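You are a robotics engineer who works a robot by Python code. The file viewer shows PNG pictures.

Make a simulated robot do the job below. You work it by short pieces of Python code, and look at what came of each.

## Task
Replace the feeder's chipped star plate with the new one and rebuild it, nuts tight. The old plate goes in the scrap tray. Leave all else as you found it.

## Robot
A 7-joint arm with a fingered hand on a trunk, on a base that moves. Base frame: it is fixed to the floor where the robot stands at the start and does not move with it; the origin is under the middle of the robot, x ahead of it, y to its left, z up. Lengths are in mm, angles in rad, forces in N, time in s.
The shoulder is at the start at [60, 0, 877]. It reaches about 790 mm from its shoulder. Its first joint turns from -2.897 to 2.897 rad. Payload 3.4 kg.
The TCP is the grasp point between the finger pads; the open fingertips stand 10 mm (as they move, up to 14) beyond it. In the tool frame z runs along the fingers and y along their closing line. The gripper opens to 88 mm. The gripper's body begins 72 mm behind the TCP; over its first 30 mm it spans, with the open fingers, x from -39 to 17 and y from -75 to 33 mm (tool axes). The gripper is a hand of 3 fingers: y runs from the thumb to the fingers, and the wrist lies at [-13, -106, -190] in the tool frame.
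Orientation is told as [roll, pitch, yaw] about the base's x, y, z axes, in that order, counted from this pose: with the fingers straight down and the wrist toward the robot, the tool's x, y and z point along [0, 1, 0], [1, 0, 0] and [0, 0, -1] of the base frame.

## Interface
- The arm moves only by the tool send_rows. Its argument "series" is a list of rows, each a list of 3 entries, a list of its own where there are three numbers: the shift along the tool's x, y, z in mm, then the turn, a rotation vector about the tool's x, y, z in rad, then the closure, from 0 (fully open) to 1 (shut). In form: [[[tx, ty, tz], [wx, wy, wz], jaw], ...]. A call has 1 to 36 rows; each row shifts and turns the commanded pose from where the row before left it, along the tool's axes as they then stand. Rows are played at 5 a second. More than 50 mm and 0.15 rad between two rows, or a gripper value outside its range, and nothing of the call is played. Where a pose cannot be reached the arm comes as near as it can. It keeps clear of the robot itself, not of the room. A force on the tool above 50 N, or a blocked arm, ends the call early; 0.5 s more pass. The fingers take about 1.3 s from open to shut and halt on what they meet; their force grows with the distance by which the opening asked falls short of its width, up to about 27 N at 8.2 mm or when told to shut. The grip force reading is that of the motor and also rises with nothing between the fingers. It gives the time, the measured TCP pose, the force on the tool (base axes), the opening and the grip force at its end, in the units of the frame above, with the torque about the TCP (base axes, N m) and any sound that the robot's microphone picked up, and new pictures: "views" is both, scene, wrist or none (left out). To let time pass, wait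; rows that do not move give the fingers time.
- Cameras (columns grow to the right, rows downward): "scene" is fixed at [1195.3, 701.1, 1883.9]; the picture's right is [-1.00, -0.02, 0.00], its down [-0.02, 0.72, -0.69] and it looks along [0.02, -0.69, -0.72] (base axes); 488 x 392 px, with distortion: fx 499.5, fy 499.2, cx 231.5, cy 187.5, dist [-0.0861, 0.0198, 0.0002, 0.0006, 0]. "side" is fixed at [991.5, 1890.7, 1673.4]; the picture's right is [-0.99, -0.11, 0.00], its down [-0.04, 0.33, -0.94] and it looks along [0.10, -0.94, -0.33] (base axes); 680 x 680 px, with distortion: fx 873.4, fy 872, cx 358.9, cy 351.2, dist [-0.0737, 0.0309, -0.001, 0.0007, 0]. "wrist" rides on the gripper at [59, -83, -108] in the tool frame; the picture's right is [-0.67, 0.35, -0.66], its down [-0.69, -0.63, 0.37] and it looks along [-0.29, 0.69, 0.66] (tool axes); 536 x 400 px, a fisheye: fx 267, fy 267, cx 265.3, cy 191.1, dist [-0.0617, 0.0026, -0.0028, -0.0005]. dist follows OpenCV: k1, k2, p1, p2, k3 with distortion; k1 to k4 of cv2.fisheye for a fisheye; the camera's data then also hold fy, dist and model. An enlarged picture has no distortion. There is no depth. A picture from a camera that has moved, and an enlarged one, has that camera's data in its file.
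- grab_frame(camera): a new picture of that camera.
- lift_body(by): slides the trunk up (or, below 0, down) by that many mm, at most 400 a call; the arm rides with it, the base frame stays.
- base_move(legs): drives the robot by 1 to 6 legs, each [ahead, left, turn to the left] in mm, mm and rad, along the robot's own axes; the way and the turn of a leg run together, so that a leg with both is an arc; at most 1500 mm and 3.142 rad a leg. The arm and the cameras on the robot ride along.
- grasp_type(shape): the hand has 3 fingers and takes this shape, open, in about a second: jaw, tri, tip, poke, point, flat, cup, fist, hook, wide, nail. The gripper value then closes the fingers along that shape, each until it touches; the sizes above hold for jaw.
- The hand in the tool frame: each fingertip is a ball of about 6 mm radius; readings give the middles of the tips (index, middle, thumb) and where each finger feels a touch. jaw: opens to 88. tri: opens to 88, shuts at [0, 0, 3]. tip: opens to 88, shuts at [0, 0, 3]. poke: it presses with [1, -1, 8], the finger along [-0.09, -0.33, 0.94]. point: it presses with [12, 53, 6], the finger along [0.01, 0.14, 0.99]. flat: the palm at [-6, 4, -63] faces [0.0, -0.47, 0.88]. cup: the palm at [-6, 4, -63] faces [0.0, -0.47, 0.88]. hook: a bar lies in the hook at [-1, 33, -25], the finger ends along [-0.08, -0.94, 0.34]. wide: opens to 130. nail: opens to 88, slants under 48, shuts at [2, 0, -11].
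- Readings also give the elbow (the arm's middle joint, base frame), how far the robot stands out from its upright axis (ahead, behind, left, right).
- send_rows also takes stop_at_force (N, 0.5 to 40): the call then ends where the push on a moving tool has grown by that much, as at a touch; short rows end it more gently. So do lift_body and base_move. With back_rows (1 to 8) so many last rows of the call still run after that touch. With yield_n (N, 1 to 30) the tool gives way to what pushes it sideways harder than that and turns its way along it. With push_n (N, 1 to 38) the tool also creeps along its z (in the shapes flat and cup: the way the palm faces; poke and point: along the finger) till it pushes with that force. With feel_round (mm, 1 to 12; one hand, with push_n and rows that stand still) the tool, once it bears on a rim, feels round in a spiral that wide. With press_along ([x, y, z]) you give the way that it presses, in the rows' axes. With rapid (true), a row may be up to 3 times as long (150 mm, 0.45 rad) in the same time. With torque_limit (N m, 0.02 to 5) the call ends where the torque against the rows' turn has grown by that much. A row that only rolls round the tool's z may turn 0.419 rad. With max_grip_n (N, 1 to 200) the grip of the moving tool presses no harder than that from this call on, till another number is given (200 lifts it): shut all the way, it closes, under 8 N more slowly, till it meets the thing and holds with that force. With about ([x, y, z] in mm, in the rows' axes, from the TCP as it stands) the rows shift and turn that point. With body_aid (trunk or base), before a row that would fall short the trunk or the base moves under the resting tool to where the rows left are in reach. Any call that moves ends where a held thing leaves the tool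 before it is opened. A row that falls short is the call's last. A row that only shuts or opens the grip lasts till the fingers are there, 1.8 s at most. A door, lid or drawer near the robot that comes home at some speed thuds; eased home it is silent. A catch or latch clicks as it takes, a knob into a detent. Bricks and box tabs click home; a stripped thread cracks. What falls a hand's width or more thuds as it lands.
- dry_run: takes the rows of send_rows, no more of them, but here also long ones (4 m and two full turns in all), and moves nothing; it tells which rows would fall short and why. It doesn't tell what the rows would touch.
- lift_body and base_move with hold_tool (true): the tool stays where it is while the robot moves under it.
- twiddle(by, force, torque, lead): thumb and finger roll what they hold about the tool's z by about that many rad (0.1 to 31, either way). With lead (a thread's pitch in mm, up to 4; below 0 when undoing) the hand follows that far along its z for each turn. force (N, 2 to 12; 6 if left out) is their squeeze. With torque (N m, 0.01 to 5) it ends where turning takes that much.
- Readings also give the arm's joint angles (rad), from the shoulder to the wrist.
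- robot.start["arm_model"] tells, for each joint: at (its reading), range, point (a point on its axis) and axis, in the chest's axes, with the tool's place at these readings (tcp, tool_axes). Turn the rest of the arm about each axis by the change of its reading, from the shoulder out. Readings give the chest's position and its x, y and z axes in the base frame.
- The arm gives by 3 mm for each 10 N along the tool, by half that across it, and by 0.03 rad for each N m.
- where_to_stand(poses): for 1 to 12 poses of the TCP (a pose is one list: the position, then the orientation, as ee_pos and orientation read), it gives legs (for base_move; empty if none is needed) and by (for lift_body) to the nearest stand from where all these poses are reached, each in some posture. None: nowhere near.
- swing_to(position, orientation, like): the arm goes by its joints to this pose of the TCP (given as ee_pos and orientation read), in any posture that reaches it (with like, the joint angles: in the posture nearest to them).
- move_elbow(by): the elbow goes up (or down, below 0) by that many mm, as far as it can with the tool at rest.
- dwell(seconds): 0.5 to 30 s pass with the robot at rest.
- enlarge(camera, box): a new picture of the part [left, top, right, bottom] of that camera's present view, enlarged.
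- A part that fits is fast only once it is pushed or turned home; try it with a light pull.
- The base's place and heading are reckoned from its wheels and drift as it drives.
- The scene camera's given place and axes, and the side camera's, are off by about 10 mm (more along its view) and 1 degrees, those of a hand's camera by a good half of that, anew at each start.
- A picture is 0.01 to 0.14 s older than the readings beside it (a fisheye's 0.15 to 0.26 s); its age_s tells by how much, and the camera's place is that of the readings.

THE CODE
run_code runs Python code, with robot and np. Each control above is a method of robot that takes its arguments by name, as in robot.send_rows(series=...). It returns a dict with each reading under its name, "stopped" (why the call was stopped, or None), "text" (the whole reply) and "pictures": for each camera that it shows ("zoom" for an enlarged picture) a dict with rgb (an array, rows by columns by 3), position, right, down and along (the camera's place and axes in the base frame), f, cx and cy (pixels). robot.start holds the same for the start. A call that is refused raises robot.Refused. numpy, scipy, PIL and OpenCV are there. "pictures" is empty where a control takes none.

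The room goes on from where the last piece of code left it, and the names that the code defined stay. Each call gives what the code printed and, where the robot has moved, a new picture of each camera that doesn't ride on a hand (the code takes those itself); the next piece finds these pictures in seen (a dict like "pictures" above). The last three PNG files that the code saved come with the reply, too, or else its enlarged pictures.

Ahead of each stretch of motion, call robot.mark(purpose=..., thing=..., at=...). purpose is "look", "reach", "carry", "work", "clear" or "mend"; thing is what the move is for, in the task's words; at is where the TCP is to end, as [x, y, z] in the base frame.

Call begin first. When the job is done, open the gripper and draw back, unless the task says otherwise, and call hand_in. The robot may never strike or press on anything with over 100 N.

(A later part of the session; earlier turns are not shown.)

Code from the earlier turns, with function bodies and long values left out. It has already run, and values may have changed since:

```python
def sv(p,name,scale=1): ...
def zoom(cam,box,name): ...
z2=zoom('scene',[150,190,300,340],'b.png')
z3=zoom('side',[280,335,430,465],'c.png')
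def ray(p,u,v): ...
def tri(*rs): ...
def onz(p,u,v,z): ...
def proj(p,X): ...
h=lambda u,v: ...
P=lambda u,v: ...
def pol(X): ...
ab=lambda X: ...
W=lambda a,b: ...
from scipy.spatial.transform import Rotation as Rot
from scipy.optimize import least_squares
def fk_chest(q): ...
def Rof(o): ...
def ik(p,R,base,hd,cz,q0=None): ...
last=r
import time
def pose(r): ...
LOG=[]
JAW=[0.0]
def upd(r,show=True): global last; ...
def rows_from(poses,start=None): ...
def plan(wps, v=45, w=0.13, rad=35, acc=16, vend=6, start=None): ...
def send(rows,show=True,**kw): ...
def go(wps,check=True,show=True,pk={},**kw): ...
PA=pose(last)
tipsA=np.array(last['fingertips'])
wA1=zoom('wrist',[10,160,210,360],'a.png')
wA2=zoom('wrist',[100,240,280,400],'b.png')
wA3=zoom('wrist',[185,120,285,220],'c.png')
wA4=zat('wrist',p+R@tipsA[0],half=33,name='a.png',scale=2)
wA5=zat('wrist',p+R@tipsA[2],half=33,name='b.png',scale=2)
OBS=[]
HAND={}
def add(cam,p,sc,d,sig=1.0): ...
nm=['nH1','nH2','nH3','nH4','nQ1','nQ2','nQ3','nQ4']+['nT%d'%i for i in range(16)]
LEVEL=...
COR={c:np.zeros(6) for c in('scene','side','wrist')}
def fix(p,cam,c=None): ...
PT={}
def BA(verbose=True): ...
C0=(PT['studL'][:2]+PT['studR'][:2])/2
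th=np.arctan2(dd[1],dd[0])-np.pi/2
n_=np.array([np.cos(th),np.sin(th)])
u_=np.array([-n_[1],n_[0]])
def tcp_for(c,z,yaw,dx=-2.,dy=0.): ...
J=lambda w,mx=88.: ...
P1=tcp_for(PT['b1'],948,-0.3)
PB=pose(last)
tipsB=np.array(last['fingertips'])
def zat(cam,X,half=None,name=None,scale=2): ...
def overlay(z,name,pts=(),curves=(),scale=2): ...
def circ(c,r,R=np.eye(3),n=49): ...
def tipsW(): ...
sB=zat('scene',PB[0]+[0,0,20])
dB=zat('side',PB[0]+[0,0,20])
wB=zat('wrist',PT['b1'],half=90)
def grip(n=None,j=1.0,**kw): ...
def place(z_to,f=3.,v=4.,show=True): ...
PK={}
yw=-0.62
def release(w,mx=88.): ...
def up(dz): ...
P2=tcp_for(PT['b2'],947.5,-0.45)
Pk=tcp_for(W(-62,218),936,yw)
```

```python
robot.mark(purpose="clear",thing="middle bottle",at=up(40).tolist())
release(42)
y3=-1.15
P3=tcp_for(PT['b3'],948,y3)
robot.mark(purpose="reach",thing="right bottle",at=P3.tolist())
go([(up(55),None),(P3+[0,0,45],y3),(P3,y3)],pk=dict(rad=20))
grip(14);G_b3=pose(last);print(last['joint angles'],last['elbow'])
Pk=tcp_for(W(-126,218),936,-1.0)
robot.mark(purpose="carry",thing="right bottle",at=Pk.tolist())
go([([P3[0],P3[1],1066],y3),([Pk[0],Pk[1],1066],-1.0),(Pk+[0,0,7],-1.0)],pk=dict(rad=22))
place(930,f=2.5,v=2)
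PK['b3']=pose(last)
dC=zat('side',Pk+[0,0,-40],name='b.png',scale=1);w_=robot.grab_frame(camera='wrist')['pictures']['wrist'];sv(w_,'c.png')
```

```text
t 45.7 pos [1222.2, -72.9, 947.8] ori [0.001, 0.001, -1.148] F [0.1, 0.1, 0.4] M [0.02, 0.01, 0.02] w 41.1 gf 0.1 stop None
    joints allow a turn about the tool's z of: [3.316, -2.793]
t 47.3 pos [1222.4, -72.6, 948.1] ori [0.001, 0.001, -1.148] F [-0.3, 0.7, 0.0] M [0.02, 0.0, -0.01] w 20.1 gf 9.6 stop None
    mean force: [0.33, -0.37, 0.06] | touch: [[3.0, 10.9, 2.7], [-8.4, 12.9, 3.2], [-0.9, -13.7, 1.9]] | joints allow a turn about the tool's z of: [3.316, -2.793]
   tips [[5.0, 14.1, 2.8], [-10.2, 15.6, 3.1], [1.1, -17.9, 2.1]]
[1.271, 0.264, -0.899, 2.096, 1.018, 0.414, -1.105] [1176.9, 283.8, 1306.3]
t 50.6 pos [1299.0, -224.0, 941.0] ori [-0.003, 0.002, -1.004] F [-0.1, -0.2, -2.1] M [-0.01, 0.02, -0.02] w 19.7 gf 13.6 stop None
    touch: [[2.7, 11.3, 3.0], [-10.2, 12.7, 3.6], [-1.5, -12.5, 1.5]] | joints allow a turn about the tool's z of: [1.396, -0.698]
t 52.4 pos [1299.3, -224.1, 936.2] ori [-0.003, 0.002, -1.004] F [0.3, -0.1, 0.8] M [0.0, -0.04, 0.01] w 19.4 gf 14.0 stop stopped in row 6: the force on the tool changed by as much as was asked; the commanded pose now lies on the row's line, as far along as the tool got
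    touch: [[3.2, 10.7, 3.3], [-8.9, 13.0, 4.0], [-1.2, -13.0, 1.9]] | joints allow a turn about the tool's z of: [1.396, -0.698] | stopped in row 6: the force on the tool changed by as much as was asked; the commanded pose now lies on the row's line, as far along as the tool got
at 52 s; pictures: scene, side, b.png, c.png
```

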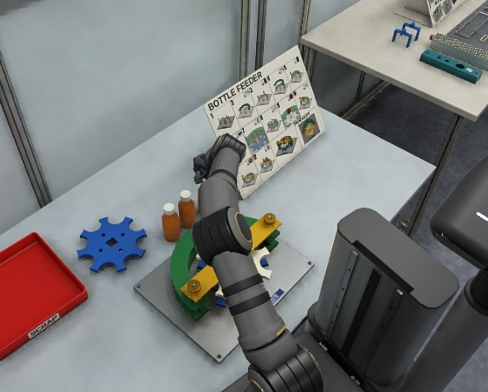

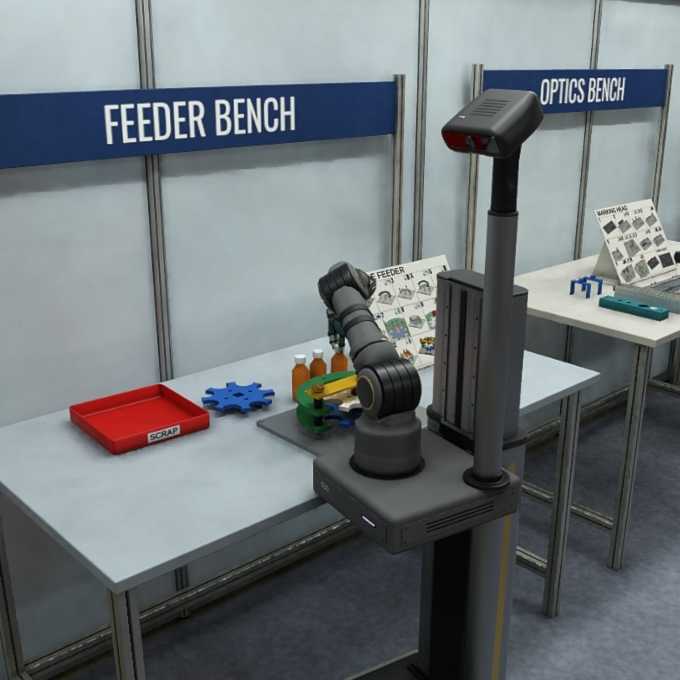

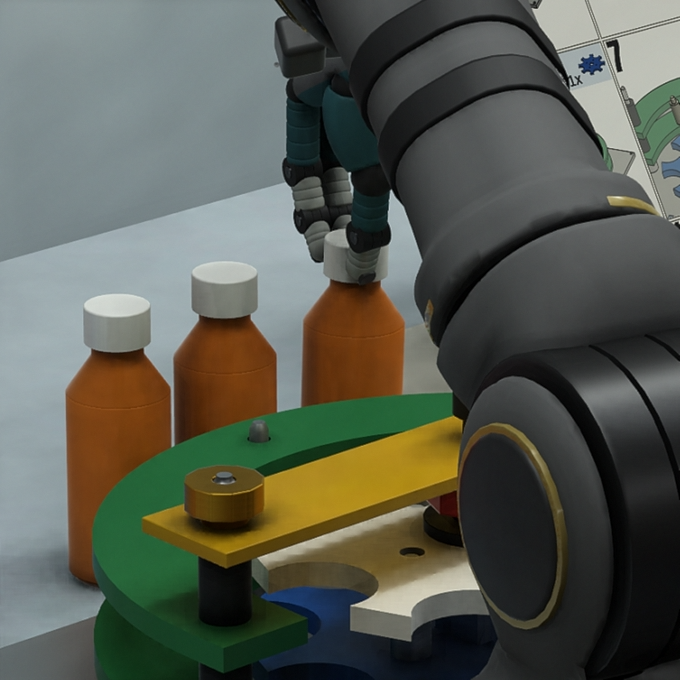

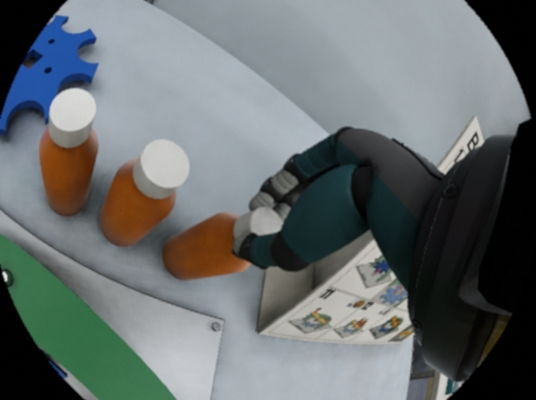

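```python
PD=pose(last)
wD1=zat('wrist',PT['nH3'],half=45);overlay(wD1,'a.png',[PT[k] for k in nm])
wD2=zat('wrist',PT['boRb'],half=30);overlay(wD2,'b.png',[PT['boRb']])
overlay(wB,'c.png',[PT[k] for k in nm+['boLb','b1','b2']])
```

```text
at 52 s; pictures: a.png, b.png, c.png
```

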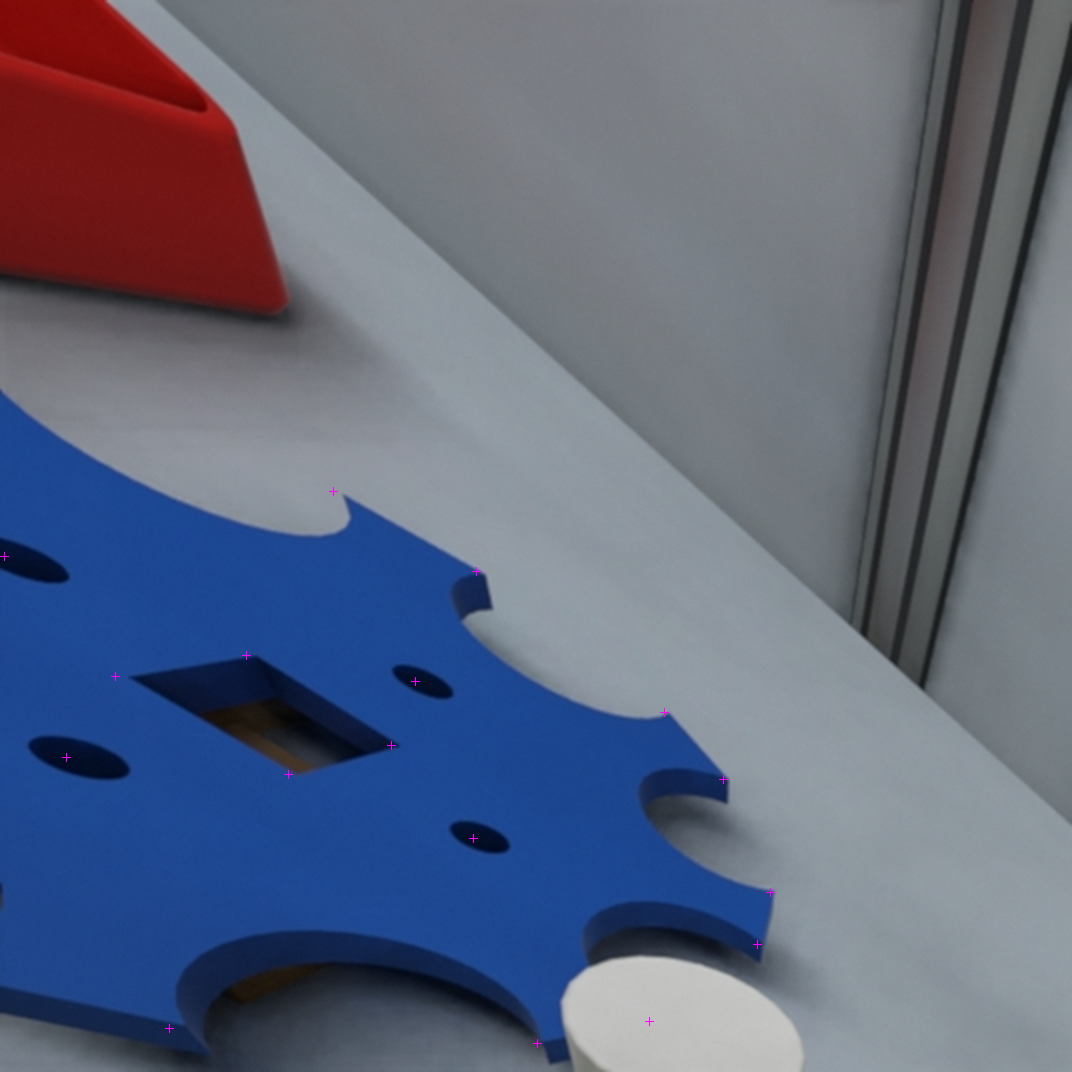

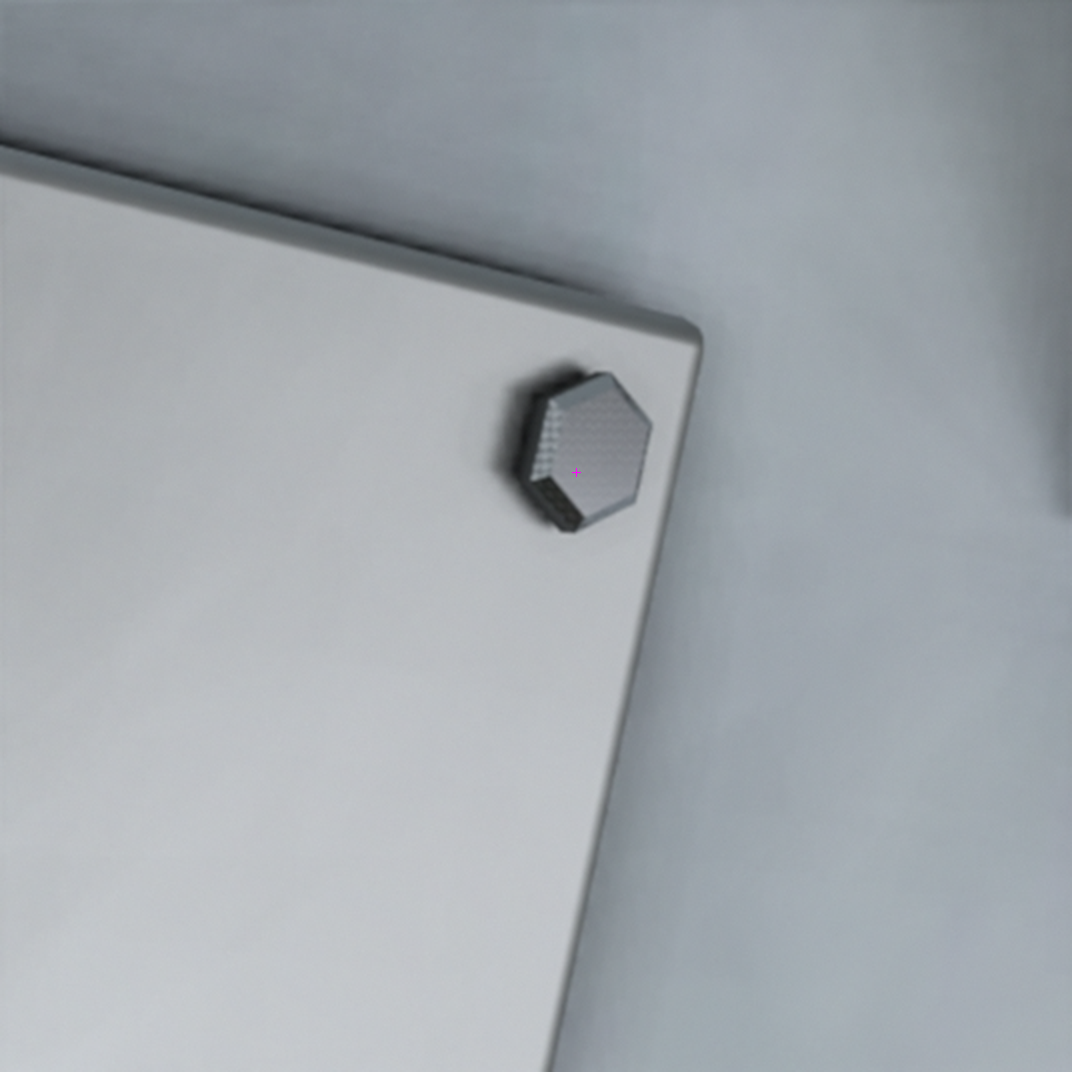

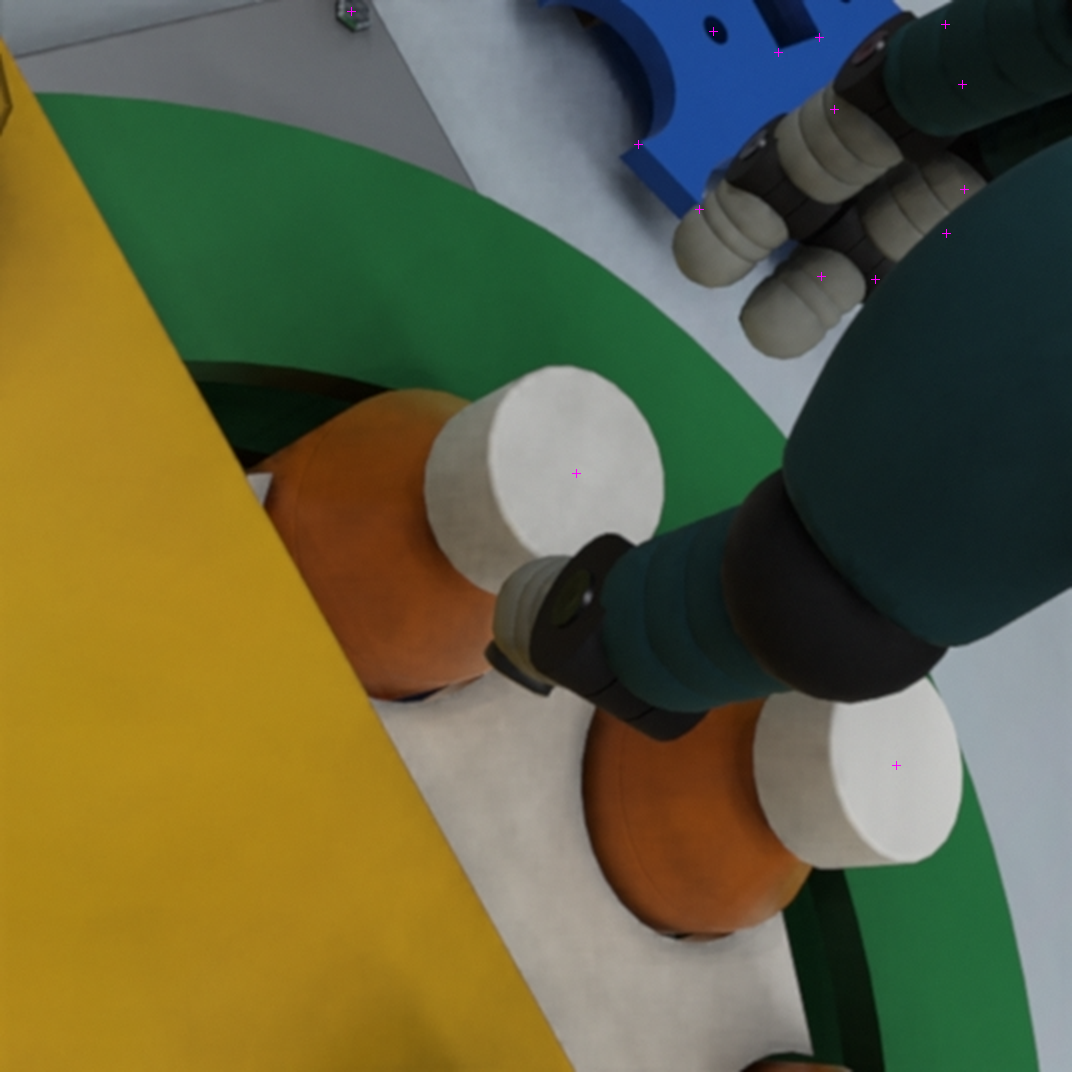

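```python
add('wrist',wD1,2,dict(nH1=(423,681.5),nH2=(479.5,836.5),nH3=(79,757.5),nQ1=(400,745),nQ2=(298,773),nQ3=(130,677),nQ4=(257,656),nT14=(343,494),nT15=(485,573),nT0=(669,714),nT1=(729,779),nT2=(774,891)),1.2)
add('wrist',wD2,2,dict(boRb=(598,447)),2.5)
add('wrist',wB,2,dict(b1=(576,472),b2=(897,765),nH3=(715.5,29.5),nQ2=(781,49),nQ1=(820,35),nT7=(641,142),boLb=(354,9)),1.)
add('wrist',wB,2,dict(B_i=(712,247),B_m=(782,316),B_t=(550,618)),2.)
add('scene',sB,2,dict(B_s1=(473,141),B_s2=(619,136),B_s3=(713,217),B_i=(360,436),B_m=(390,380),B_t=(646,500)),1.)
add('side',dB,2,dict(B_s1=(671,296),B_s2=(802,253),B_s3=(884,273),B_i=(541,767),B_m=(576,747),B_t=(820,802)),1.)
for k,t in zip('imt',tipsB): HAND['B_'+k]=(PB[0]+PB[1]@t,1.)
for k in 'imt': HAND['A_'+k]=(HAND['A_'+k][0],1.)
POSES={'A':PA,'B':PB}
import inspect
def BA(verbose=True):
    names=sorted({o[2] for o in OBS});ix={k:i for i,k in enumerate(names)}
    for k in names:
        if k not in PT:
            rs=[ray(fix(o[1],o[0]),o[3],o[4]) for o in OBS if o[2]==k]
            if k in HAND: PT[k]=HAND[k][0]
            elif '_s' in k: PT[k]=POSES[k.split('_')[0]][0]+POSES[k.split('_')[0]][1]@(PA[1].T@(PT['A_'+k.split('_')[1]]-PA[0]))
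            else: PT[k]=tri(*rs)[0]
    cams=['scene','side','wrist'];sg={'scene':[15,15,15,.02,.02,.02],'side':[15,15,15,.02,.02,.02],'wrist':[6,6,6,.011,.011,.011]}
    grp={}
    for o in OBS: grp.setdefault(id(o[1]),[]).append(o)
    G=[(g[0][0],g[0][1],np.array([ix[o[2]] for o in g]),np.array([o[3:5] for o in g]),np.array([o[5] for o in g]),g) for g in grp.values()]
    wi=[i for i,g in enumerate(G) if g[0]=='wrist'];keys=sorted({tuple(np.round(G[i][1]['position'],0)) for i in wi});wk={i:keys.index(tuple(np.round(G[i][1]['position'],0))) for i in wi}
    nP=18+6*len(keys)
    def f(x,det=False):
        X=x[nP:].reshape(-1,3);res=[]
        for i,(c,p,ii,uv,s,g) in enumerate(G):
            cc=x[6*cams.index(c):6*cams.index(c)+6]
            if c=='wrist': cc=cc+x[18+6*wk[i]:24+6*wk[i]]
            e=(proj(fix(p,c,cc),X[ii])-uv)/s[:,None];res.append(e.ravel())
            if det:
                for o,ee in zip(g,e):
                    if np.linalg.norm(ee)>2.5: print('  big',c,o[2],ee*o[5])
        for j,c in enumerate(cams): res.append(x[6*j:6*j+6]/sg[c])
        res.append((x[18:nP].reshape(-1,6)/[.3,.3,.3,.0012,.0012,.0012]).ravel())
        for k,(P_,s) in HAND.items():
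            if k in ix:
                res.append((X[ix[k]]-P_)/s)
                if det: print('  hand',k,POSES[k.split('_')[0]][1].T@(X[ix[k]]-P_))
        for s_ in('s1','s2','s3'):
            T=np.array([POSES[k][1].T@(X[ix[k+'_'+s_]]-POSES[k][0]) for k in POSES if k+'_'+s_ in ix]);res.append(((T-T.mean(0))/.3).ravel())
            if det: print('  ',s_,T.mean(0),np.abs(T-T.mean(0)).max(0))
        for L in LEVEL:
            z=X[[ix[k] for k in L if k in ix],2];res.append((z-z.mean())/.2)
        if det: print('  posenoise',np.round(x[18:nP].reshape(-1,6)*[1,1,1,1e3,1e3,1e3],1).tolist())
        return np.concatenate(res)
    x0=np.r_[np.concatenate([COR[c] for c in cams]),np.zeros(nP-18),np.concatenate([PT[k] for k in names])]
    s=least_squares(f,x0,x_scale='jac',loss='soft_l1',f_scale=2.)
    for j,c in enumerate(cams): COR[c]=s.x[6*j:6*j+6]
    for k in names: PT[k]=s.x[nP+3*ix[k]:nP+3*ix[k]+3]
    cov=np.linalg.inv(s.jac.T@s.jac);sd=np.sqrt(np.diag(cov))
    if verbose:
        f(s.x,True);print('rms',np.sqrt(np.mean(s.fun**2)))
        for c in cams: print(c,COR[c][:3],np.degrees(COR[c][3:]))
    return {k:sd[nP+3*ix[k]:nP+3*ix[k]+3] for k in names}
t0=time.time();sd=BA();print(time.time()-t0)
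for k in ['studL','studR','knob','wH','nH1','nH3','lab1','brLb','b1']: print(k,PT[k],sd[k])
```

```text
big scene brLf [ 1.62 -0.71]
  big side lab2 [ 4.08 -0.  ]
  big side lab4 [-3.64 -0.09]
  hand A_i [0.7  0.88 0.09]
  hand A_m [0.18 0.16 0.61]
  hand A_t [0.41 0.17 0.82]
  hand B_i [-0.28  0.08 -0.76]
  hand B_m [-0.65 -0.87 -0.07]
  hand B_t [ 0.16  0.02 -0.39]
   s1 [  3.95   0.63 -96.16] [0.14 0.23 0.14]
   s2 [   3.65  -27.48 -108.47] [0.17 0.16 0.13]
   s3 [  16.99  -50.66 -111.33] [0.13 0.21 0.13]
  posenoise [[0.2, -0.0, -0.2, 0.5, 0.5, -0.1], [-0.2, 0.0, 0.1, -0.4, -0.9, -0.3], [-0.1, 0.0, 0.1, -0.2, 0.2, 0.3]]
rms 0.5507472767478886
scene [-9.55 -2.29 -1.36] [-0.18 -0.04 -1.01]
side [ -0.91   2.95 -19.86] [-0.05 -0.6  -0.5 ]
wrist [ 4.75  5.5  -9.9 ] [-0.2  -0.6  -0.12]
8.464133024215698
studL [1296.11  110.14  960.69] [0.66 0.81 0.73]
studR [1128.7   -90.35  960.59] [0.58 0.94 0.74]
knob [1212.26   11.77  966.64] [0.51 0.77 0.85]
wH [1184.73   32.94  904.15] [0.52 0.63 0.67]
nH1 [1561.02 -107.05  845.44] [0.84 1.18 0.72]
nH3 [1506.35  -59.58  845.37] [0.74 1.02 0.7 ]
lab1 [1174.59  119.72  830.29] [0.68 0.69 0.75]
brLb [1327.02  110.95  944.47] [0.69 0.81 0.69]
b1 [1297.04   18.41  951.64] [0.55 0.65 0.7 ]
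at 52 s; pictures: none, as the robot has not moved
```

```python
def frame():
    global C0,th,n_,u_
    C0=(PT['studL'][:2]+PT['studR'][:2])/2;dd=PT['studL']-PT['studR'];th=np.arctan2(dd[1],dd[0])-np.pi/2
    n_=np.array([np.cos(th),np.sin(th)]);u_=np.array([-n_[1],n_[0]]);print(C0,np.degrees(th))
frame()
robot.mark(purpose="clear",thing="right bottle",at=up(40).tolist())
release(44)
NL=np.r_[PT['studL'][:2],956.5];yL=-0.3
robot.mark(purpose="reach",thing="left brass nut",at=NL.tolist())
go([(up(75),None),(NL+[0,0,58],yL),(NL+[0,0,35],yL)],pk=dict(rad=25))
r=upd(robot.grasp_type(shape='tip'));JAW[0]=0;print(r['fingertips'],r['joint angles'])
PE=pose(last);tipsE=np.array(last['fingertips'])
sE=zat('scene',PE[0]+[0,0,20]);dE=zat('side',PE[0]+[0,0,20]);wE=zat('wrist',PT['studL'],half=90)
for z,nme in((sE,'a.png'),(dE,'b.png'),(wE,'c.png')): overlay(z,nme,tipsW()+[PT['studL'],PT['brLb'],PT['brLf']])
```

```text
[1212.41    9.9 ] -39.86294272156505
t 57.3 pos [1294.6, 110.9, 991.8] ori [0.002, -0.002, -0.299] F [-0.3, 0.5, 0.0] M [0.02, -0.03, 0.02] w 43.8 gf 0.1 stop None
    joints allow a turn about the tool's z of: [0.524, -2.094]
t 58.2 pos [1294.4, 111.0, 991.6] ori [0.002, -0.002, -0.299] F [-0.4, -0.3, -0.1] M [-0.01, -0.01, -0.02] w 82.9 gf 0.0 stop None
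[[-0.4, 48.7, 2.4], [-7.5, -2.4, -38.7], [0.1, -49.5, 0.5]] [1.192, -0.394, -0.663, 2.436, 0.424, 0.632, -1.175]
at 58 s; pictures: scene, side, a.png, b.png, c.png
```

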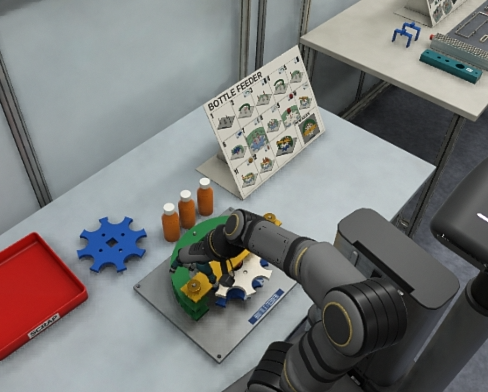

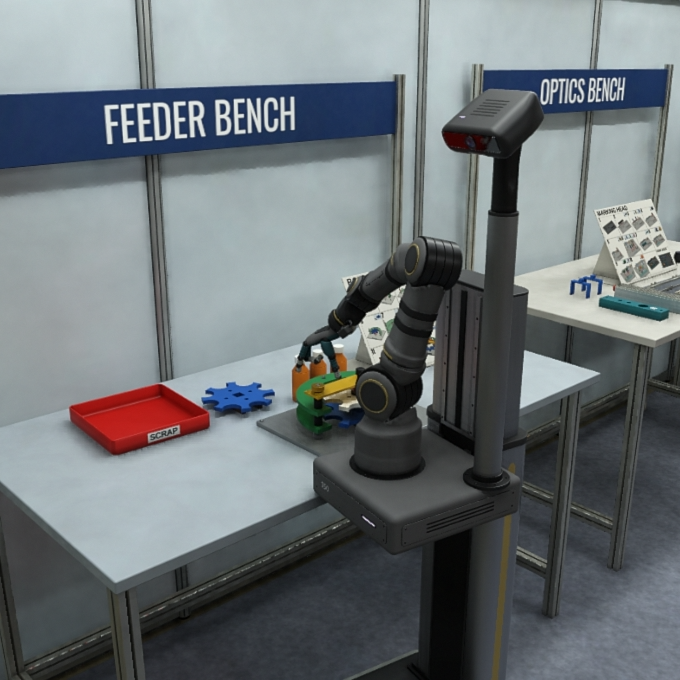

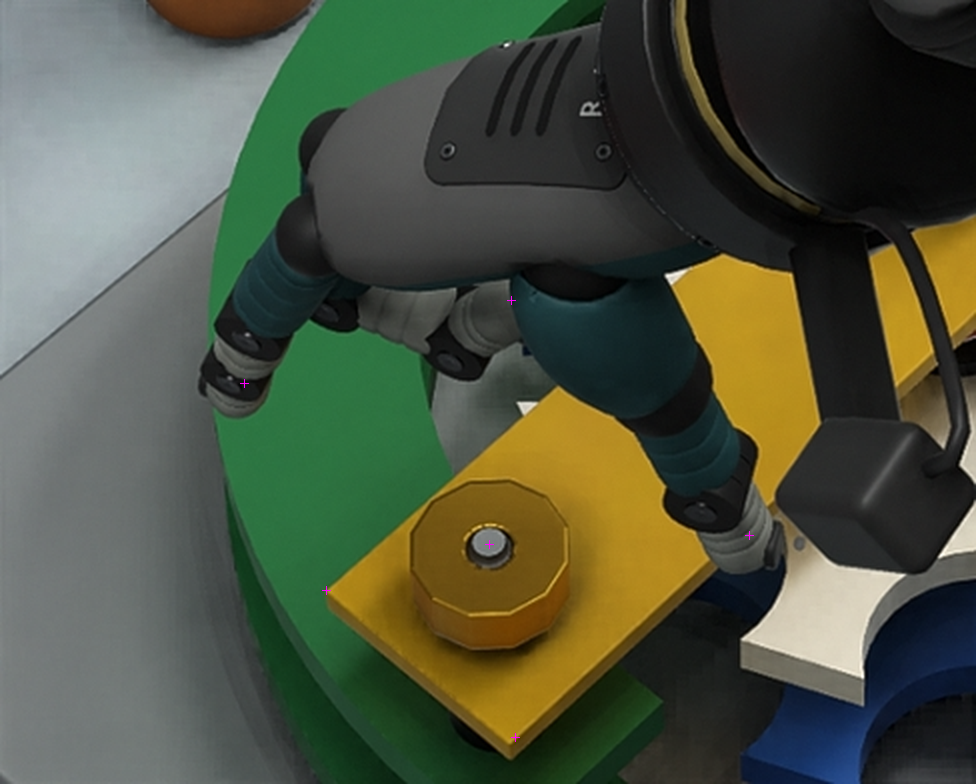

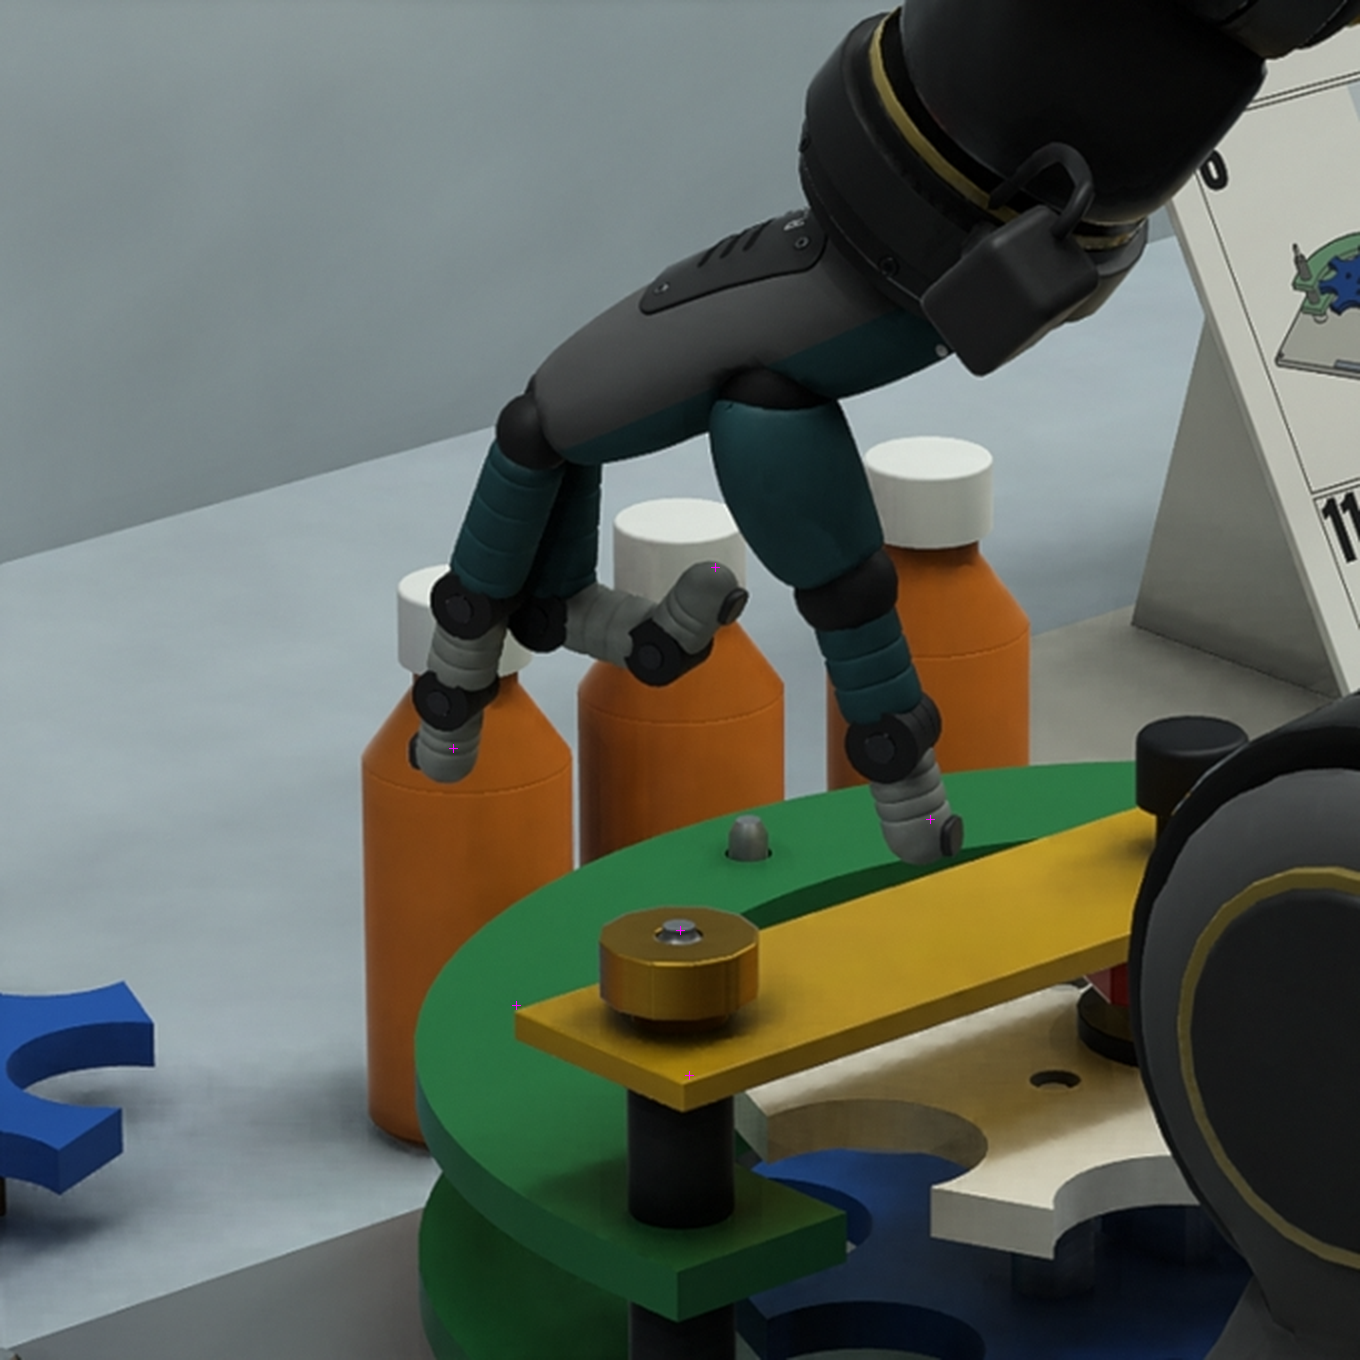

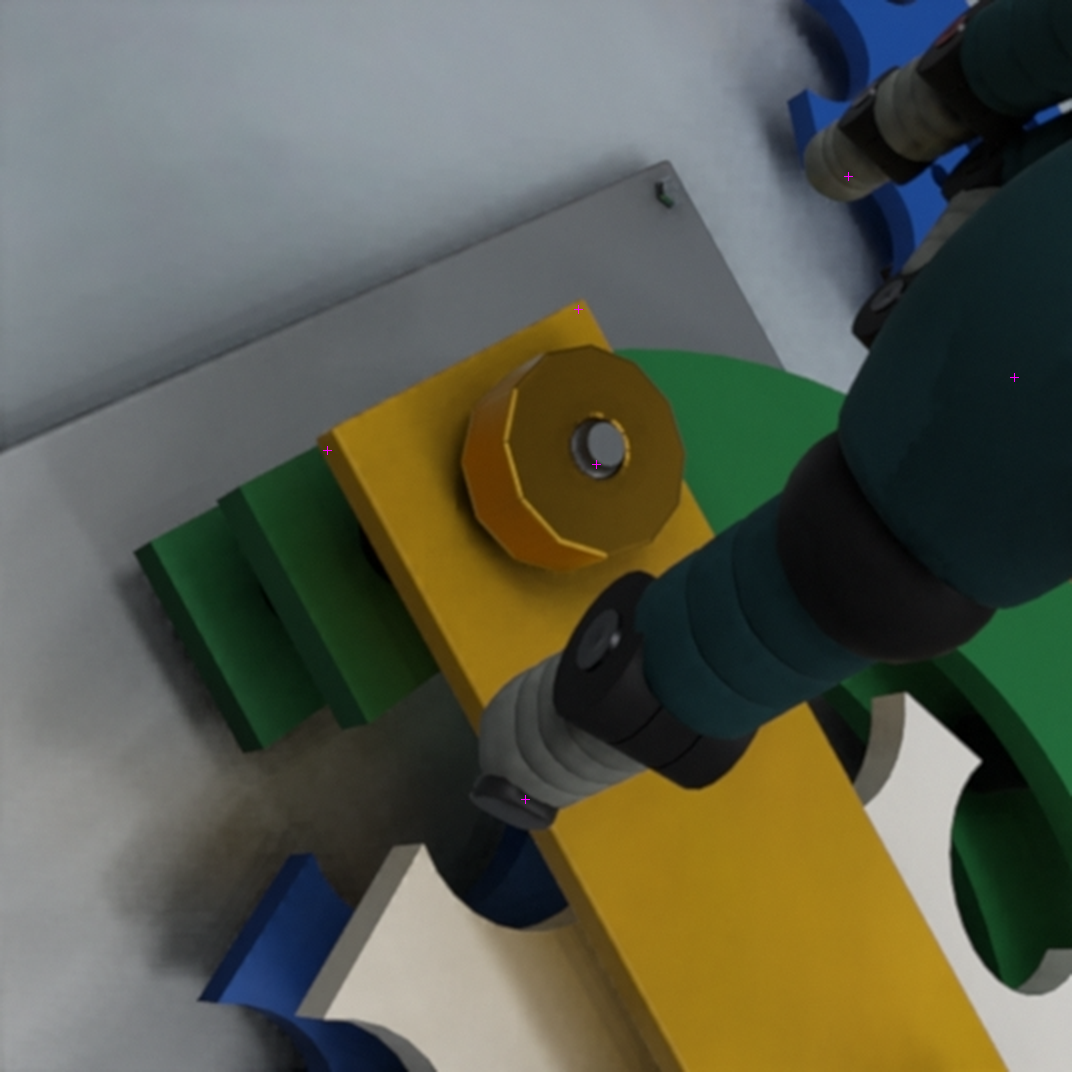

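```python
POSES['E']=PE
def chk(z,d,sc=2):
    zz=fix(z,z['cam'])
    for k,(X,uv) in d.items():
        o,dv=ray(zz,(uv[0]+.5)/sc-.5,(uv[1]+.5)/sc-.5);e=(o+dv*((X-o)@dv))-X;print(z['cam'],k,'seen-pred',e)
TS={s:PA[1].T@(PT['A_'+s]-PA[0]) for s in('s1','s2','s3')}
chk(sE,{'s1':(PE[0]+PE[1]@TS['s1'],(447,150)),'s2':(PE[0]+PE[1]@TS['s2'],(603,152)),'stud':(PT['studL'],(489,542))})
chk(dE,{'s1':(PE[0]+PE[1]@TS['s1'],(661,288)),'s2':(PE[0]+PE[1]@TS['s2'],(801,243)),'s3':(PE[0]+PE[1]@TS['s3'],(889,266)),'stud':(PT['studL'],(679,927))})
chk(wE,{'stud':(PT['studL'],(605,442)),'brLb':(PT['brLb'],(584,299)),'brLf':(PT['brLf'],(335,429)),'wT1':(PT['wT1'],(424,844)),'wT2':(PT['wT2'],(324,1018)),'bo':(PT['boLb'],(668,191))})
print(wE['position'],PE[0]+PE[1]@np.array([59,-83,-108]),wB['position'],PB[0]+PB[1]@np.array([59,-83,-108]))
```

```text
scene s1 seen-pred [1.16 0.1  0.06]
scene s2 seen-pred [ 1.03  0.24 -0.09]
scene stud seen-pred [ 0.02 -0.29  0.18]
side s1 seen-pred [ 1.27  0.38 -0.48]
side s2 seen-pred [ 1.37  0.38 -0.51]
side s3 seen-pred [ 0.75  0.33 -0.66]
side stud seen-pred [ 0.22 -0.17  0.53]
wrist stud seen-pred [2.83 0.15 1.37]
wrist brLb seen-pred [ 1.46 -0.05  0.97]
wrist brLf seen-pred [2.65 0.35 1.01]
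wrist wT1 seen-pred [ 2.12 -0.71  0.65]
wrist wT2 seen-pred [ 2.   -0.49  0.27]
wrist bo seen-pred [1.13 0.61 0.58]
[1233.6  192.  1099.4] [1232.19  191.69 1099.55] [1234.6  101.2 1080.2] [1237.02  101.06 1079.77]
at 58 s; pictures: none, as the robot has not moved
```

```python
for i in range(2):
    g=robot.grab_frame(camera='wrist');print({k:v for k,v in g.items() if k!='pictures'});print({k:v for k,v in g['pictures']['wrist'].items() if k in('position','right','down','along')})
np.set_printoptions(precision=3)
def camtool(w,P):
    M=np.array([w['right'],w['down'],w['along']]).T
    return P[1].T@(w['position']-P[0]),P[1].T@M
st=robot.start['pictures']['wrist']
c0,M0=camtool(st,pose(robot.start));print(c0,M0)
for w,P in((wA2,PA),(wB,PB),(wD1,PD),(wE,PE)):
    c,M=camtool(w,P);print(c,Rot.from_matrix(M@M0.T).as_rotvec()*1000)
```

```text
{'stopped': None, 'text': 'taken', 'taken': ''}
{'position': array([1233.6,  192. , 1099.4]), 'right': array([ 0.14, -0.74,  0.65]), 'down': array([-0.8 , -0.47, -0.37]), 'along': array([ 0.58, -0.48, -0.66])}
{'stopped': None, 'text': 'taken', 'taken': ''}
{'position': array([1233.6,  192. , 1099.4]), 'right': array([ 0.14, -0.74,  0.65]), 'down': array([-0.8 , -0.47, -0.37]), 'along': array([ 0.58, -0.48, -0.66])}
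[  59.092  -82.008 -107.977] [[-0.671 -0.685 -0.286]
 [ 0.347 -0.63   0.695]
 [-0.656  0.367  0.66 ]]
[  60.094  -84.781 -107.076] [ 3.541 -1.599  0.153]
[  58.404  -85.347 -108.43 ] [ 0.56  -0.351 -3.451]
[  58.946  -84.585 -107.908] [-1.377  0.7   -2.66 ]
[  59.712  -81.746 -107.844] [ 2.86  -0.572 -2.461]
at 58 s; pictures: none, as the robot has not moved
```

```python
np.set_printoptions(precision=2)
Ms=[camtool(w,P)[1] for w,P in((st,pose(robot.start)),(wA2,PA),(wB,PB),(wD1,PD),(wE,PE))]
MN=Rot.from_matrix(np.array(Ms)).mean().as_matrix();CN=np.array([59.1,-83.2,-107.9])
def picpose(w):
    M=Rot.from_matrix(np.array([w['right'],w['down'],w['along']]).T).as_matrix();R=M@MN.T
    return np.array(w['position'])-R@CN,R
def wpic(w,P):   # wrist picture placed at tool pose P (nominal mount; fix() adds the mount correction)
    q=dict(w);M=P[1]@MN;q['position']=P[0]+P[1]@CN;q['right'],q['down'],q['along']=M.T;return q
def meanpose(*Ps): return np.mean([p[0] for p in Ps],0),Rot.from_matrix(np.array([p[1] for p in Ps])).mean().as_matrix()
ST={'A':dict(read=PA,pic=picpose(wA2),tips=tipsA),'B':dict(read=PB,pic=picpose(wB),tips=tipsB),'D':dict(read=PD,pic=picpose(wD1)),'E':dict(read=PE,pic=picpose(wE),tips=tipsE)}
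for k,s in ST.items(): s['est']=meanpose(s['read'],s['pic'])
WST={id(w):k for k,ws in {'A':[wA1,wA2,wA3,wA4,wA5],'B':[wB],'D':[wD1,wD2],'E':[wE]}.items() for w in ws}
add('scene',sE,2,dict(E_s1=(447,150),E_s2=(603,152),studL=(489,542),brLb=(327,596),brLf=(512,742),wT1=(741,641),wT2=(864,679)),.8)
add('side',dE,2,dict(E_s1=(661,288),E_s2=(801,243),E_s3=(889,266),studL=(679,927),brLb=(515,1012),brLf=(686,1082),wT1=(931,1188),wT2=(1055,1206)),.8)
add('wrist',wE,2,dict(studL=(605,442),brLb=(584,299),brLf=(335,429),wT1=(424,844),wT2=(324,1018),boLb=(668,191)),1.)
OBS=[o for o in OBS if not(o[1] is z2 and o[2] in('brLf','brLb')) and not(o[1] is z3 and o[2] in('lab2','lab4','brLb','brLf'))]
TP=dict(TS)
SP=np.array([.8,.8,.8,.002,.002,.002])
def dpose(P,d): return P[0]+d[:3],Rot.from_rotvec(d[3:]).as_matrix()@P[1]
def ddiff(P,Q): return np.r_[P[0]-Q[0],Rot.from_matrix(P[1]@Q[1].T).as_rotvec()]
DIST=[]
def BA(verbose=True):
    names=sorted({o[2] for o in OBS if '_' not in o[2]});ix={k:i for i,k in enumerate(names)}
    for k in names:
        if k not in PT: PT[k]=tri(*[ray(fix(o[1],o[0]),o[3],o[4]) for o in OBS if o[2]==k])[0]
    cams=['scene','side','wrist'];sg={'scene':[15,15,15,.02,.02,.02],'side':[15,15,15,.02,.02,.02],'wrist':[6,6,6,.011,.011,.011]}
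    grp={}
    for o in OBS: grp.setdefault(id(o[1]),[]).append(o)
    sk=list(ST);tk=list(TP);n1=18+6*len(sk);n2=n1+3*len(tk)
    G=[(g[0][0],g[0][1],np.array([o[3:5] for o in g]),np.array([o[5] for o in g]),g) for g in grp.values()]
    def f(x,det=False):
        X=x[n2:].reshape(-1,3);T=x[n1:n2].reshape(-1,3);res=[]
        Ps={k:dpose(ST[k]['est'],x[18+6*i:24+6*i]) for i,k in enumerate(sk)}
        def pt(nme):
            if '_' not in nme: return X[ix[nme]]
            k,s=nme.split('_');t=T[tk.index(s)] if s in TP else ST[k]['tips']['imt'.index(s)]
            return Ps[k][0]+Ps[k][1]@t
        for c,p,uv,s,g in G:
            cc=x[6*cams.index(c):6*cams.index(c)+6]
            pp=wpic(p,Ps[WST[id(p)]]) if c=='wrist' else p
            XX=np.array([pt(o[2]) for o in g])
            s2=np.array([np.hypot(o[5],.7*p['f']/np.linalg.norm(q-p['position'])) if o[2][-2:] in('_i','_m','_t') else o[5] for o,q in zip(g,XX)])
            e=(proj(fix(pp,c,cc),XX)-uv)/s2[:,None];res.append(e.ravel())
            if det:
                for o,ee,ss in zip(g,e,s2):
                    if np.linalg.norm(ee)>2.5: print('  big',c,o[2],ee*ss)
        for j,c in enumerate(cams): res.append(x[6*j:6*j+6]/sg[c])
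        for k in sk:
            for w in('read','pic'):
                if w in ST[k]:
                    res.append(ddiff(ST[k][w],Ps[k])/SP)
                    if det: print('  ',k,w,ddiff(ST[k][w],Ps[k])*[1,1,1,1e3,1e3,1e3])
        for L in LEVEL:
            z=X[[ix[k] for k in L if k in ix],2];res.append((z-z.mean())/.2)
        for a,b,d,s in DIST: res.append([(np.linalg.norm(X[ix[a]]-X[ix[b]])-d)/s])
        return np.concatenate(res)
    x0=np.r_[np.concatenate([COR[c] for c in cams]),np.zeros(n1-18),np.concatenate([TP[k] for k in tk]),np.concatenate([PT[k] for k in names])]
    s=least_squares(f,x0,x_scale='jac',loss='soft_l1',f_scale=2.,max_nfev=12)
    if verbose: f(s.x,True);print('rms',np.sqrt(np.mean(s.fun**2)))
    for j,c in enumerate(cams): COR[c]=s.x[6*j:6*j+6]
    for i,k in enumerate(sk): ST[k]['est']=dpose(ST[k]['est'],s.x[18+6*i:24+6*i])
    for i,k in enumerate(tk): TP[k]=s.x[n1+3*i:n1+3*i+3]
    for k in names: PT[k]=s.x[n2+3*ix[k]:n2+3*ix[k]+3]
    sd=np.sqrt(np.diag(np.linalg.inv(s.jac.T@s.jac)))
    if verbose:
        for c in cams: print(c,COR[c][:3],np.degrees(COR[c][3:]))
    return {k:sd[n2+3*ix[k]:n2+3*ix[k]+3] for k in names}
t0=time.time();sd=BA();print(time.time()-t0)
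for k in ['studL','studR','knob','wH','nH1','nH3','lab1','brLb','b1']: print(k,PT[k],sd[k])
print(np.linalg.norm(PT['studL']-PT['studR']),ST['E']['est'][0],TP)
```

```text
big side wT2 [-0.72  1.99]
   A read [ 0.31 -0.55  0.47 -0.24 -1.53  1.77]
   A pic [-1.33  0.71 -0.49 -0.68  1.15 -0.07]
   B read [ 1.17 -0.3  -0.73  0.53  0.35 -1.21]
   B pic [-0.88 -0.22 -0.15  0.38 -0.19  0.56]
   D read [ 0.27 -0.41 -0.06  0.81  1.75 -0.54]
   D pic [-0.26  0.51  0.09 -0.72 -0.49  0.44]
   E read [-0.35  0.04  0.5   0.01 -1.24 -0.63]
   E pic [1.1  0.28 0.32 0.33 0.48 0.14]
rms 0.5140443968238652
scene [-10.81  -1.89   3.11] [-0.19  0.04 -1.09]
side [ -1.25   1.41 -10.18] [-0.09 -0.58 -0.58]
wrist [  4.2    6.79 -10.9 ] [-0.25 -0.7  -0.15]
12.852346897125244
studL [1295.21  110.61  962.02] [0.56 0.66 0.65]
studR [1128.51  -88.97  961.88] [0.63 0.95 0.69]
knob [1211.6    12.19  967.29] [0.53 0.82 0.88]
wH [1184.11   33.59  905.52] [0.55 0.69 0.7 ]
nH1 [1558.42 -105.65  846.31] [0.89 1.16 0.8 ]
nH3 [1504.07  -58.45  846.27] [0.76 1.01 0.78]
lab1 [1173.87  119.99  831.96] [0.7  0.77 0.87]
brLb [1325.9   111.11  943.86] [0.59 0.69 0.64]
b1 [1295.87   19.23  952.26] [0.55 0.72 0.74]
260.03514834285147 [1294.75  110.96  991.1 ] {'s1': array([  3.86,   0.81, -95.8 ]), 's2': array([   3.74,  -27.28, -108.14]), 's3': array([  16.83,  -50.44, -110.89])}
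at 58 s; pictures: none, as the robot has not moved
```

```python
frame()
CMD=[ST['E']['est'][0].copy(),ST['E']['est'][1].copy()]
def cur(): return CMD[0].copy(),CMD[1].copy()
ERR=[]
def rows_from(poses,start=None):
    p,R=cur() if start is None else start
    rows=[]
    for p2,R2,j in poses:
        rows.append([[float(x) for x in R.T@(p2-p)],[float(x) for x in Rot.from_matrix(R.T@R2).as_rotvec()],float(np.clip(j,0,1))]);p,R=p2,R2
    return rows
_plan=plan
def plan2(wps,**k): return _plan(wps,start=cur(),**k)
def report(r,show=True):
    global last
    last=r;LOG.append({k:v for k,v in r.items() if k!='pictures'})
    e=ddiff(pose(r),cur());ERR.append(e)
    if show:
        print('t',r['time'],'cmd',CMD[0],'read-cmd',e[:3],np.round(e[3:]*1e3,0),'F',r['ft_force'],'M',r.get('moment'),'w',r['gripper_width'],'gf',r['gripper_force'])
        known=('time','ee_pos','orientation','ft_force','moment','gripper_width','gripper_force','shape','elbow','trunk travel','robot x','stands out','chest axes','chest position','joint angles','fingertips','joints allow')
        ex=[l for l in r['text'].split('\n') if not l.startswith(known)]
        if ex: print('   ',' | '.join(ex))
    return r
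def send(rows,show=True,**kw):
    for i in range(0,len(rows),36):
        ch=rows[i:i+36];r=robot.send_rows(series=ch,**kw);JAW[0]=ch[-1][2]
        p,R=cur();path=[(p,R)]
        for t,w,j in ch:
            p=p+R@np.array(t);R=R@Rot.from_rotvec(w).as_matrix();path.append((p,R))
        if r['stopped']:
            m=pose(r);best=None
            for (p0,R0_),(p1,R1) in zip(path[:-1],path[1:]):
                for s in np.linspace(0,1,41):
                    q=p0+(p1-p0)*s;Rq=R0_@Rot.from_rotvec(s*Rot.from_matrix(R0_.T@R1).as_rotvec()).as_matrix()
                    d=ddiff(m,(q,Rq));c=np.sum((d/SP)**2)
                    if best is None or c<best[0]: best=(c,q,Rq)
            p,R=best[1:]
        if 'push_n' in kw: p=p+R[:,2]*((pose(r)[0]-p)@R[:,2])
        CMD[0],CMD[1]=p,R
        report(r,show or bool(r['stopped']))
        if r['stopped']: break
    return r
def go(wps,check=True,show=True,pk={},**kw):
    rows=rows_from(plan2(wps,**pk))
    if check:
        d=robot.dry_run(series=rows[:36])
        if 'every row is in reach' not in d['text']: raise Exception('DRY: '+d['text'])
    return send(rows,show,**kw)
def up(dz): return CMD[0]+[0,0,dz]
def place(z_to,f=3.,v=4.,show=True,**kw):
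    p,R=cur();n=max(1,int(np.ceil(abs(p[2]-z_to)/v)))
    rows=[[[float(x) for x in R.T@np.array([0,0,-(p[2]-z_to)/n])],[0,0,0],JAW[0]]]*n
    return send(rows,show,stop_at_force=f,**kw)
NL=np.r_[PT['studL'][:2],957.3]
go([(NL+[0,0,12],yL,J(48)),(NL,yL,J(42))],pk=dict(v=14))
print(last['fingertips'])
def look3(X,pts=(),curves=(),hw=70,cams=('scene','side','wrist'),half={}):
    out={}
    for c,nme in zip(cams,('a.png','b.png','c.png')):
        z=zat(c,X if c=='wrist' else np.array(X)+[0,0,25],half=half.get(c,hw if c=='wrist' else None))
        if c=='wrist': z['raw']=picpose(z);z=wpic(z,meanpose(cur(),pose(last),z['raw']))
        overlay(z,nme,pts,curves,scale=2 if c!='side' else 1);out[c]=z
    return out
def screws(P=None): P=cur() if P is None else P;return [P[0]+P[1]@TP[k] for k in TP]
def tipsW(): p,R=cur();return [p+R@np.array(t) for t in last['fingertips']]
L=look3(NL,tipsW()+screws()+[PT['studL']])
```

```text
[1211.86   10.82] -39.8700407595683
t 59.4 cmd [1295.21  110.61  957.3 ] read-cmd [ 1.39 -0.01  2.3 ] [ 1. -3.  1.] F [-0.6, 0.2, 0.8] M [0.01, 0.0, 0.0] w 41.9 gf 0.1
[[0.0, 22.1, 2.5], [-7.7, -3.1, -39.7], [0.8, -30.0, 2.5]]
at 59 s; pictures: scene, side, a.png, b.png, c.png
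```

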